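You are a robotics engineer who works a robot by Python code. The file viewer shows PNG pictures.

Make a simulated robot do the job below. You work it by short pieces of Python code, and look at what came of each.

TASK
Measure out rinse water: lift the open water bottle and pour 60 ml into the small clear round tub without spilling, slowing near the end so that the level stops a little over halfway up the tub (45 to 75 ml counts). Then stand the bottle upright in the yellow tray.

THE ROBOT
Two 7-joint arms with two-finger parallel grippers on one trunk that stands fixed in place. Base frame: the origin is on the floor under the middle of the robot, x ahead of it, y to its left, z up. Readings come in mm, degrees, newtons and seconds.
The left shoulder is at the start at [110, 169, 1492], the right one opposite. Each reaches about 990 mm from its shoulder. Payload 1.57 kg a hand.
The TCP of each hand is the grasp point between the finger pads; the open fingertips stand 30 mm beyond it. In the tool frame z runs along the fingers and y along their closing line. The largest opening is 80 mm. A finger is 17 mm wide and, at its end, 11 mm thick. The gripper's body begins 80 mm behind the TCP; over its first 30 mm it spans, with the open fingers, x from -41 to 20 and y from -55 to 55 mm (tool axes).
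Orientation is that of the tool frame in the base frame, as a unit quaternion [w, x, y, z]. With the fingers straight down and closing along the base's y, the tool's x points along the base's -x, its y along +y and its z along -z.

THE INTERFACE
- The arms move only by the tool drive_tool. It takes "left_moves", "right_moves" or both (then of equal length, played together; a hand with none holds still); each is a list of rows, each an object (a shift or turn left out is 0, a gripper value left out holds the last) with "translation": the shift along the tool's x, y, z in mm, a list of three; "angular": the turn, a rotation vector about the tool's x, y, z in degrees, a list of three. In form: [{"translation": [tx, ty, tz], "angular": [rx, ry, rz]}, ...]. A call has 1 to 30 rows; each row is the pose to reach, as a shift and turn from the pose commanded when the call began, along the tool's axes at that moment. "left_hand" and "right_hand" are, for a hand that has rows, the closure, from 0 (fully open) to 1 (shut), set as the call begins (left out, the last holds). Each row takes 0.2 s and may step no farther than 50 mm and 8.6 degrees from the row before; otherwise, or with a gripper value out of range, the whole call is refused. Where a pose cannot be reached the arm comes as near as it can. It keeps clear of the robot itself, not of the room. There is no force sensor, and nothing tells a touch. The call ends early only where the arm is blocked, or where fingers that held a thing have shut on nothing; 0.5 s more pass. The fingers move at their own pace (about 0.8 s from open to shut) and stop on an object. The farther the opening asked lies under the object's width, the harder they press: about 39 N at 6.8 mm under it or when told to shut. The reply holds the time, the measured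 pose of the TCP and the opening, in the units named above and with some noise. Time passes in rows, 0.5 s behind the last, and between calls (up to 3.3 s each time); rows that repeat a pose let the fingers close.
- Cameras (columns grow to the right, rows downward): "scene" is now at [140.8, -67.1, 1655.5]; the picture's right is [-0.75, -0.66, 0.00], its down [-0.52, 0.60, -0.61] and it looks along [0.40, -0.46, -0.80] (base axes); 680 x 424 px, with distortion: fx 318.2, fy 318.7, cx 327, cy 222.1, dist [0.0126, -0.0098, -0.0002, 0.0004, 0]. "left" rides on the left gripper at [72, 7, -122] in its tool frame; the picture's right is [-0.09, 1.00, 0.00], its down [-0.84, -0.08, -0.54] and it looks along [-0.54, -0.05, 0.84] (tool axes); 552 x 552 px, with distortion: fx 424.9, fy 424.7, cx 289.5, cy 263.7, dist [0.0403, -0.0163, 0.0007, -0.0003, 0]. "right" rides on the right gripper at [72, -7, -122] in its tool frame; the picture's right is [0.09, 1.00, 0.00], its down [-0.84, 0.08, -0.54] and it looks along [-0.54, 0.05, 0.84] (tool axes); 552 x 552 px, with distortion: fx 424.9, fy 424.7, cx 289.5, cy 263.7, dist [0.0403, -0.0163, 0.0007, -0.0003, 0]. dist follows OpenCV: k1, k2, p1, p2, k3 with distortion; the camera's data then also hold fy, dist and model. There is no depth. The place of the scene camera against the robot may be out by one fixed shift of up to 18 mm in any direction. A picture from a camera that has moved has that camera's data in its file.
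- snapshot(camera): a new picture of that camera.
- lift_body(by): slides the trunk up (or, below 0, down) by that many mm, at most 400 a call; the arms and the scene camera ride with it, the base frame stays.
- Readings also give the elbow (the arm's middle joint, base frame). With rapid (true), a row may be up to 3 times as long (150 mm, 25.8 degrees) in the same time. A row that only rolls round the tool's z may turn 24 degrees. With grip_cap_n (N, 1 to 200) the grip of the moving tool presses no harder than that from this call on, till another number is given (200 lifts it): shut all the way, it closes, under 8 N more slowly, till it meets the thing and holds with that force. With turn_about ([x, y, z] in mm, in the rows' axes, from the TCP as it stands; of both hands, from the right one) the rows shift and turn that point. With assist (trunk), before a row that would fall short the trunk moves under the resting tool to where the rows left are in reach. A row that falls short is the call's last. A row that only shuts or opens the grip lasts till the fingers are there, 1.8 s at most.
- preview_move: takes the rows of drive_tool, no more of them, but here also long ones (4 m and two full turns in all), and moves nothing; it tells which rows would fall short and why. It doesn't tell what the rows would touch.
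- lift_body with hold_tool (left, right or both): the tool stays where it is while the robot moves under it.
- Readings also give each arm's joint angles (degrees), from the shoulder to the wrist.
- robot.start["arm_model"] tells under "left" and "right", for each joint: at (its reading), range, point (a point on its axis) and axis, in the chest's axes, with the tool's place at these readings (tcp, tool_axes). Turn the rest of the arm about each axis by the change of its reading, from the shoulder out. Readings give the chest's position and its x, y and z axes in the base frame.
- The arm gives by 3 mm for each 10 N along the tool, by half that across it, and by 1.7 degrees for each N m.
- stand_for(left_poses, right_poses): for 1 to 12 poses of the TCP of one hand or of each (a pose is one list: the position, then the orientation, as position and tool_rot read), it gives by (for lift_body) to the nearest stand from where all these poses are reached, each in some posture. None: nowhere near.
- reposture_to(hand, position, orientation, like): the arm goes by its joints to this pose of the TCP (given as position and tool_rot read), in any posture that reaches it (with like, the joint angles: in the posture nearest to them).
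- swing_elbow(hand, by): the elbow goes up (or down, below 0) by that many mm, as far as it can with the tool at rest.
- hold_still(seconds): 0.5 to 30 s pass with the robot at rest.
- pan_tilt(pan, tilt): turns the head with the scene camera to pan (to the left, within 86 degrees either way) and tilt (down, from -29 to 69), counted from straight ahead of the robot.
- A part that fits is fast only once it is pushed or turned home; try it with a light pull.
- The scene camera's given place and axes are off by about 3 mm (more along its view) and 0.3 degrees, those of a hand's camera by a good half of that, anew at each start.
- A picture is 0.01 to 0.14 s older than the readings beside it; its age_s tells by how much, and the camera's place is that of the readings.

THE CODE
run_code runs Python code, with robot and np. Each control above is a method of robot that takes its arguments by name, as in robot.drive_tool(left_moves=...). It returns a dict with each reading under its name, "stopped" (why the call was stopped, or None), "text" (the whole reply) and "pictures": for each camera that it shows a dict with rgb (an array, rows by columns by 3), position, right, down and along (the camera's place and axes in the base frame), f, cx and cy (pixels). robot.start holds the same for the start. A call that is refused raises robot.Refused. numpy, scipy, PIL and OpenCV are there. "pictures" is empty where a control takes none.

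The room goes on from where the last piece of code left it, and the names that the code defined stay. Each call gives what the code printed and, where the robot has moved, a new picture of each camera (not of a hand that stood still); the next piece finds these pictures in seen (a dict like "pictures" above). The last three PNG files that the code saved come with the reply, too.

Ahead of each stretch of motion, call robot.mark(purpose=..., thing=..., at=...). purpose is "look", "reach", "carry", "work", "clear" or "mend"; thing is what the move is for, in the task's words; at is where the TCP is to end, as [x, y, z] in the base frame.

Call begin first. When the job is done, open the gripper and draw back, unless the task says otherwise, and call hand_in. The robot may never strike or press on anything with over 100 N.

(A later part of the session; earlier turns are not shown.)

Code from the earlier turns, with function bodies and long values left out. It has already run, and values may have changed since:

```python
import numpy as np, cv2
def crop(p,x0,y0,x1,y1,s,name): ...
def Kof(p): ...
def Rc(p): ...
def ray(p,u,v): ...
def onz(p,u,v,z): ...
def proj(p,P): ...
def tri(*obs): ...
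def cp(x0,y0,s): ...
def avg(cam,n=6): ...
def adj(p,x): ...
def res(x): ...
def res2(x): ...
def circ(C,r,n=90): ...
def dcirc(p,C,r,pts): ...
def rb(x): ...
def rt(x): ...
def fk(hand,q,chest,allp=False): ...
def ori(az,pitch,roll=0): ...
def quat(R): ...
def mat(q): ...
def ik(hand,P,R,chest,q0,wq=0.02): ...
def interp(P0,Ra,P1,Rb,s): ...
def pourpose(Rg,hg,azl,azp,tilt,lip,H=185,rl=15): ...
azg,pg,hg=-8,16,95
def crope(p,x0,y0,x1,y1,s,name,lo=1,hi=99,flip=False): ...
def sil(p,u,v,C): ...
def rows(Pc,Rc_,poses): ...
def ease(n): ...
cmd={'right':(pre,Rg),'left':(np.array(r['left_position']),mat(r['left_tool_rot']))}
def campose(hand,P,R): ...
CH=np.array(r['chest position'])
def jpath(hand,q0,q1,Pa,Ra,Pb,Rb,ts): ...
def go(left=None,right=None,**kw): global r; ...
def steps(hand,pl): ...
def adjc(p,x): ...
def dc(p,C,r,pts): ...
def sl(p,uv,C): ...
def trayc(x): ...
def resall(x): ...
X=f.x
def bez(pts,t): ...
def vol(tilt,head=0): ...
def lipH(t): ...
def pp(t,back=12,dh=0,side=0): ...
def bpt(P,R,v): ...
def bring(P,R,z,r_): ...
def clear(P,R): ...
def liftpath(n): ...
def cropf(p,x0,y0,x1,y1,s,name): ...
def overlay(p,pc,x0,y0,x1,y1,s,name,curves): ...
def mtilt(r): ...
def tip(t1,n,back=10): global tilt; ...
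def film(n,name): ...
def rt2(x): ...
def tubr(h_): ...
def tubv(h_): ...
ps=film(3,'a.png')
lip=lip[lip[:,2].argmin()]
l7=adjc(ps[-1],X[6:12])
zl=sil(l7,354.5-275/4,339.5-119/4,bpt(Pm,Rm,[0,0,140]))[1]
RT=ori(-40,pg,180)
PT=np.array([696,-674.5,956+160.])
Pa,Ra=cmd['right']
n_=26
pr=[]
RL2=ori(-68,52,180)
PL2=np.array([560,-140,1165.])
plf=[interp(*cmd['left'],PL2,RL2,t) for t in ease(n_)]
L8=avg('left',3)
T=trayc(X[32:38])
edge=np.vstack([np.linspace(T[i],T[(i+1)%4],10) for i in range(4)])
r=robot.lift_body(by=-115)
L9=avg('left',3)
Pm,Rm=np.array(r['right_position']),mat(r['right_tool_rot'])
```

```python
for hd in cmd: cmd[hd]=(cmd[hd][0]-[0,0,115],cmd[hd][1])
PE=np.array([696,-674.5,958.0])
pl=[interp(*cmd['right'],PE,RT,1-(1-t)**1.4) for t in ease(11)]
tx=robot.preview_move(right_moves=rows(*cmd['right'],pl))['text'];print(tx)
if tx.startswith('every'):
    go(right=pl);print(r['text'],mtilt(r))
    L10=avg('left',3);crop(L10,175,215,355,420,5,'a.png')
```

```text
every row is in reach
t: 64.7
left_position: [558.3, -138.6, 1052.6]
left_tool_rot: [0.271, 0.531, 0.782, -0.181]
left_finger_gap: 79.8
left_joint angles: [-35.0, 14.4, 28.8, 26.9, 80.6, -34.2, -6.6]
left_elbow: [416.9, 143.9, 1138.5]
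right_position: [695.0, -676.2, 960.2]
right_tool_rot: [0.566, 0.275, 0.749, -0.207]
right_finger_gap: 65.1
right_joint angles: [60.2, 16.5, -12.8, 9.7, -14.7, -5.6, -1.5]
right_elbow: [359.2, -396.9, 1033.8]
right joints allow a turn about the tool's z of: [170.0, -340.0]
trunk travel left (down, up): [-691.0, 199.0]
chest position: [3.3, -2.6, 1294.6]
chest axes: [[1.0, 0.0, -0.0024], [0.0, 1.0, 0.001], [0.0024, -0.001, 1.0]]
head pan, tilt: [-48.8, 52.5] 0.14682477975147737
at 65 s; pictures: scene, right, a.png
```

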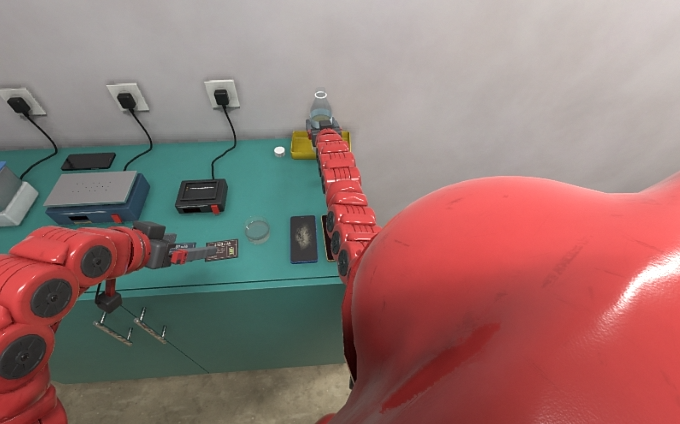

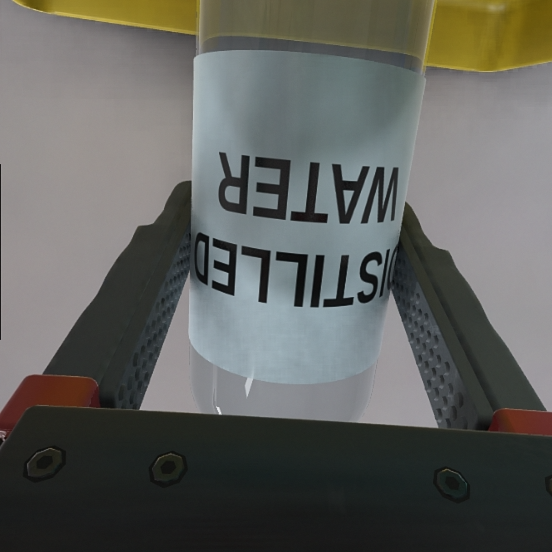

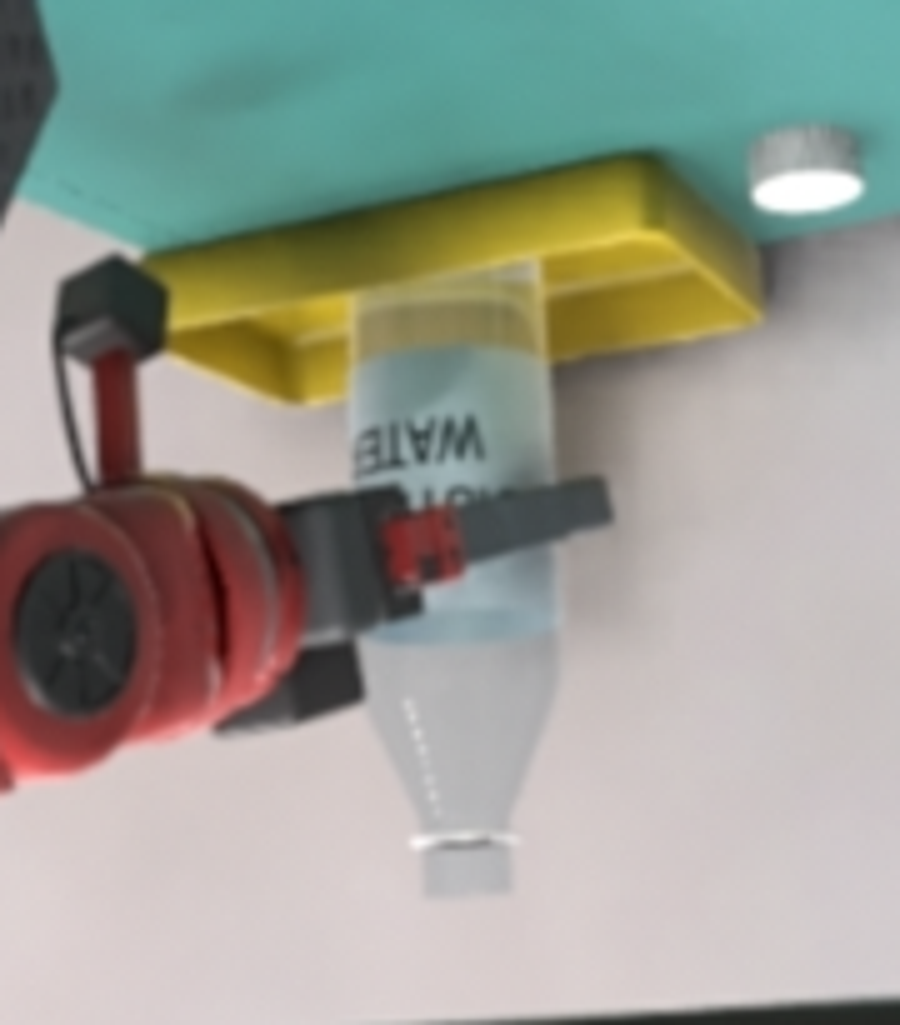

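```python
PB=PE-130*RT[:,2]+[0,0,25]
robot.mark(purpose='clear',thing='water bottle',at=PB.tolist())
go(right=[cmd['right']],right_hand=0);print(r['right_position'],r['right_finger_gap'])
L11=avg('left',3);crop(L11,175,215,355,420,5,'a.png')
pl=[(bez([PE,PE-80*RT[:,2],PB],t),RT) for t in ease(10)]
print(robot.preview_move(right_moves=rows(*cmd['right'],pl))['text'])
```

```text
[694.6, -675.0, 957.1] 80.0
every row is in reach
at 66 s; pictures: scene, right, a.png
```

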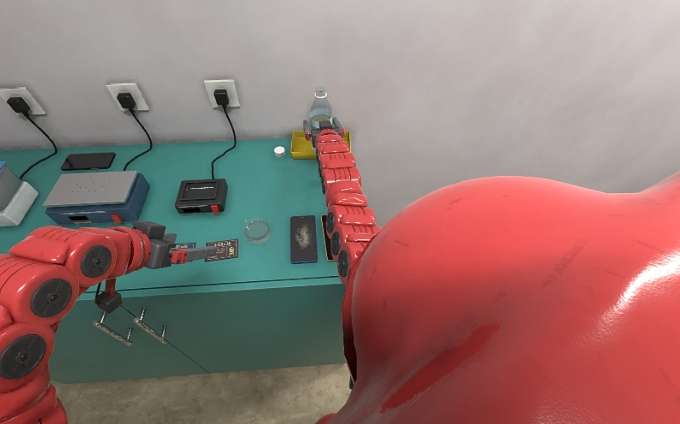

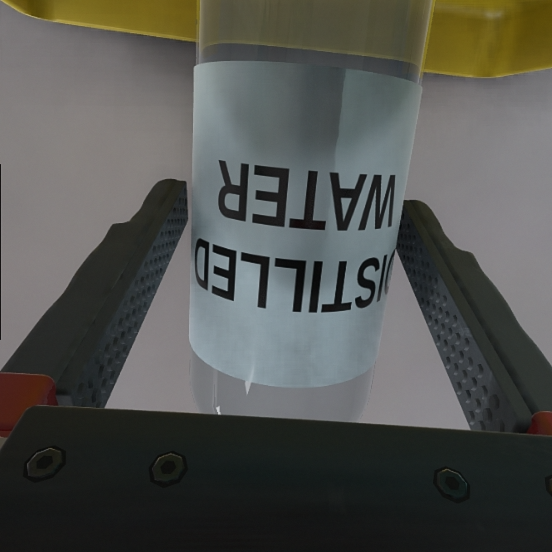

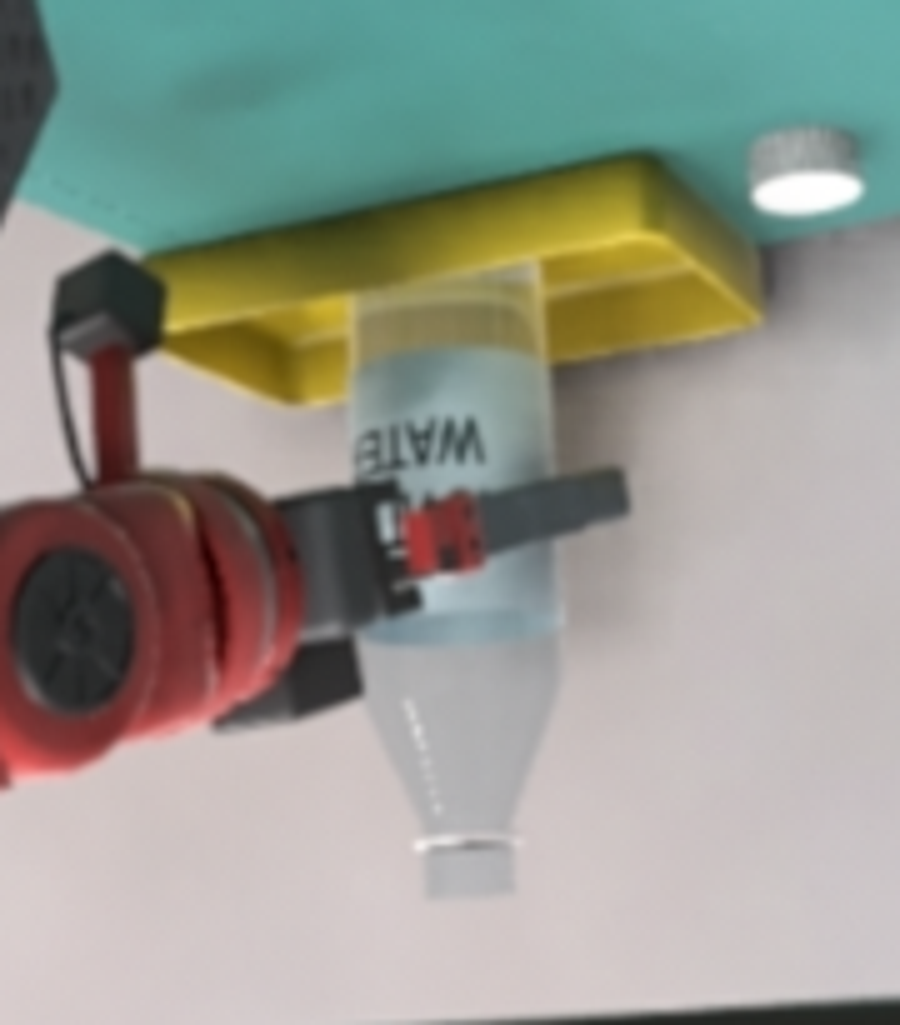

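```python
PB=PE-110*RT[:,2]+[0,0,75]
pl=[(bez([PE,PE-50*RT[:,2]+[0,0,15],PB],t),RT) for t in ease(10)]
q=np.array(r['right_joint angles']);ch=np.array(r['chest position']);zs=[]
for P,R in pl:
    q,er=ik('right',P,R,ch,q);pts=fk('right',q,ch,True);zs.append(pts[3:5,2].min())
print(np.round(zs),pts[3:5])
tx=robot.preview_move(right_moves=rows(*cmd['right'],pl))['text'];print(tx)
if min(zs)>955 and tx.startswith('every'):
    robot.mark(purpose='clear',thing='water bottle',at=PB.tolist())
    go(right=pl);print(r['text'])
    L12=avg('left',4);cropf(L12,140,60,380,430,3,'a.png')
```

```text
[1056. 1052. 1049. 1045. 1040. 1032. 1026. 1023. 1022. 1021.] [[ 366.96 -323.   1020.84]
 [ 376.24 -357.71 1065.81]]
every row is in reach
t: 68.9
left_position: [558.7, -138.9, 1052.4]
left_tool_rot: [0.271, 0.531, 0.782, -0.181]
left_finger_gap: 79.8
left_joint angles: [-35.0, 14.5, 28.8, 26.9, 80.7, -34.3, -6.5]
left_elbow: [417.4, 142.5, 1140.3]
right_position: [615.8, -607.4, 1063.7]
right_tool_rot: [0.567, 0.274, 0.749, -0.206]
right_finger_gap: 80.0
right_joint angles: [55.3, 9.2, -19.9, 25.9, -15.9, -19.6, -24.0]
right_elbow: [351.2, -305.8, 1034.5]
right joints allow a turn about the tool's z of: [210.0, -210.0]
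trunk travel left (down, up): [-691.0, 199.0]
chest position: [3.7, -1.4, 1292.5]
chest axes: [[1.0, 0.0, -0.0026], [0.0, 1.0, 0.0011], [0.0026, -0.0011, 1.0]]
head pan, tilt: [-48.8, 52.5]
at 69 s; pictures: scene, right, a.png
```

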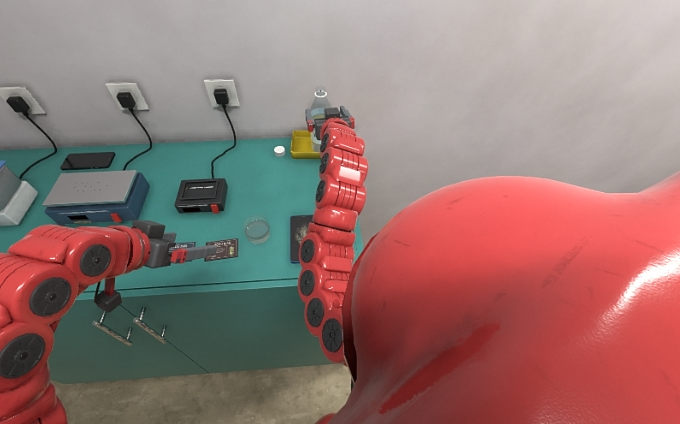

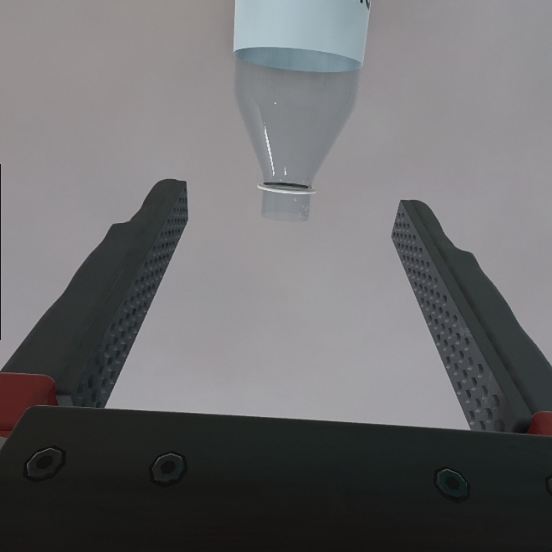

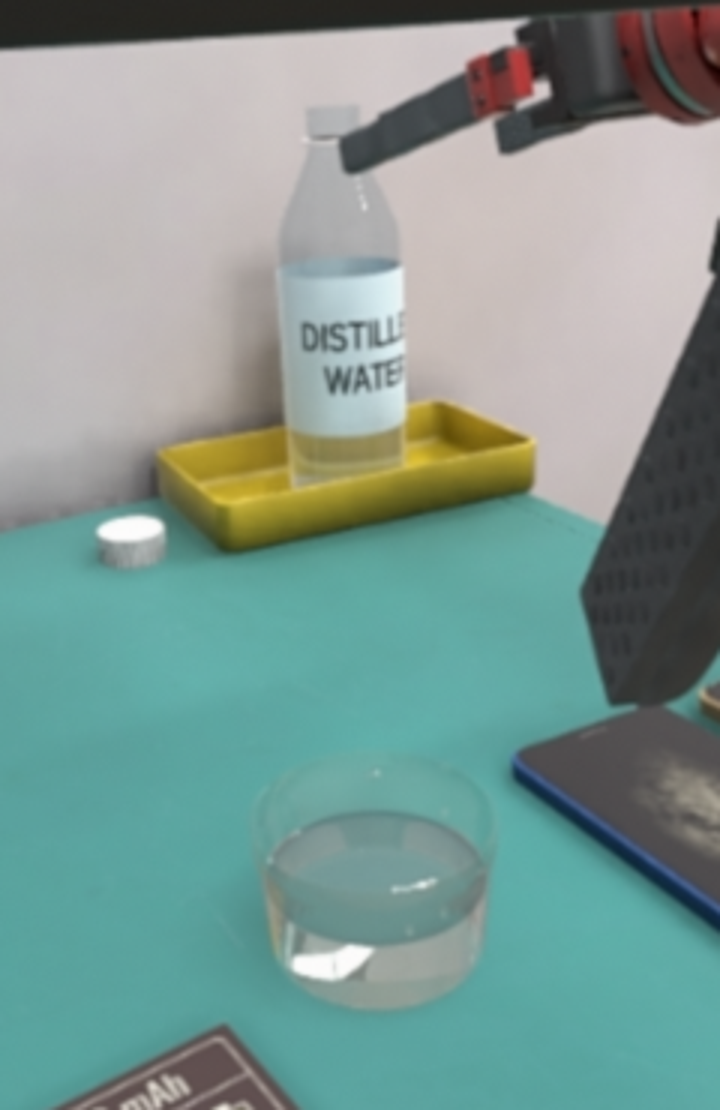

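Request:
hand_in()

```text
Handed in.
```

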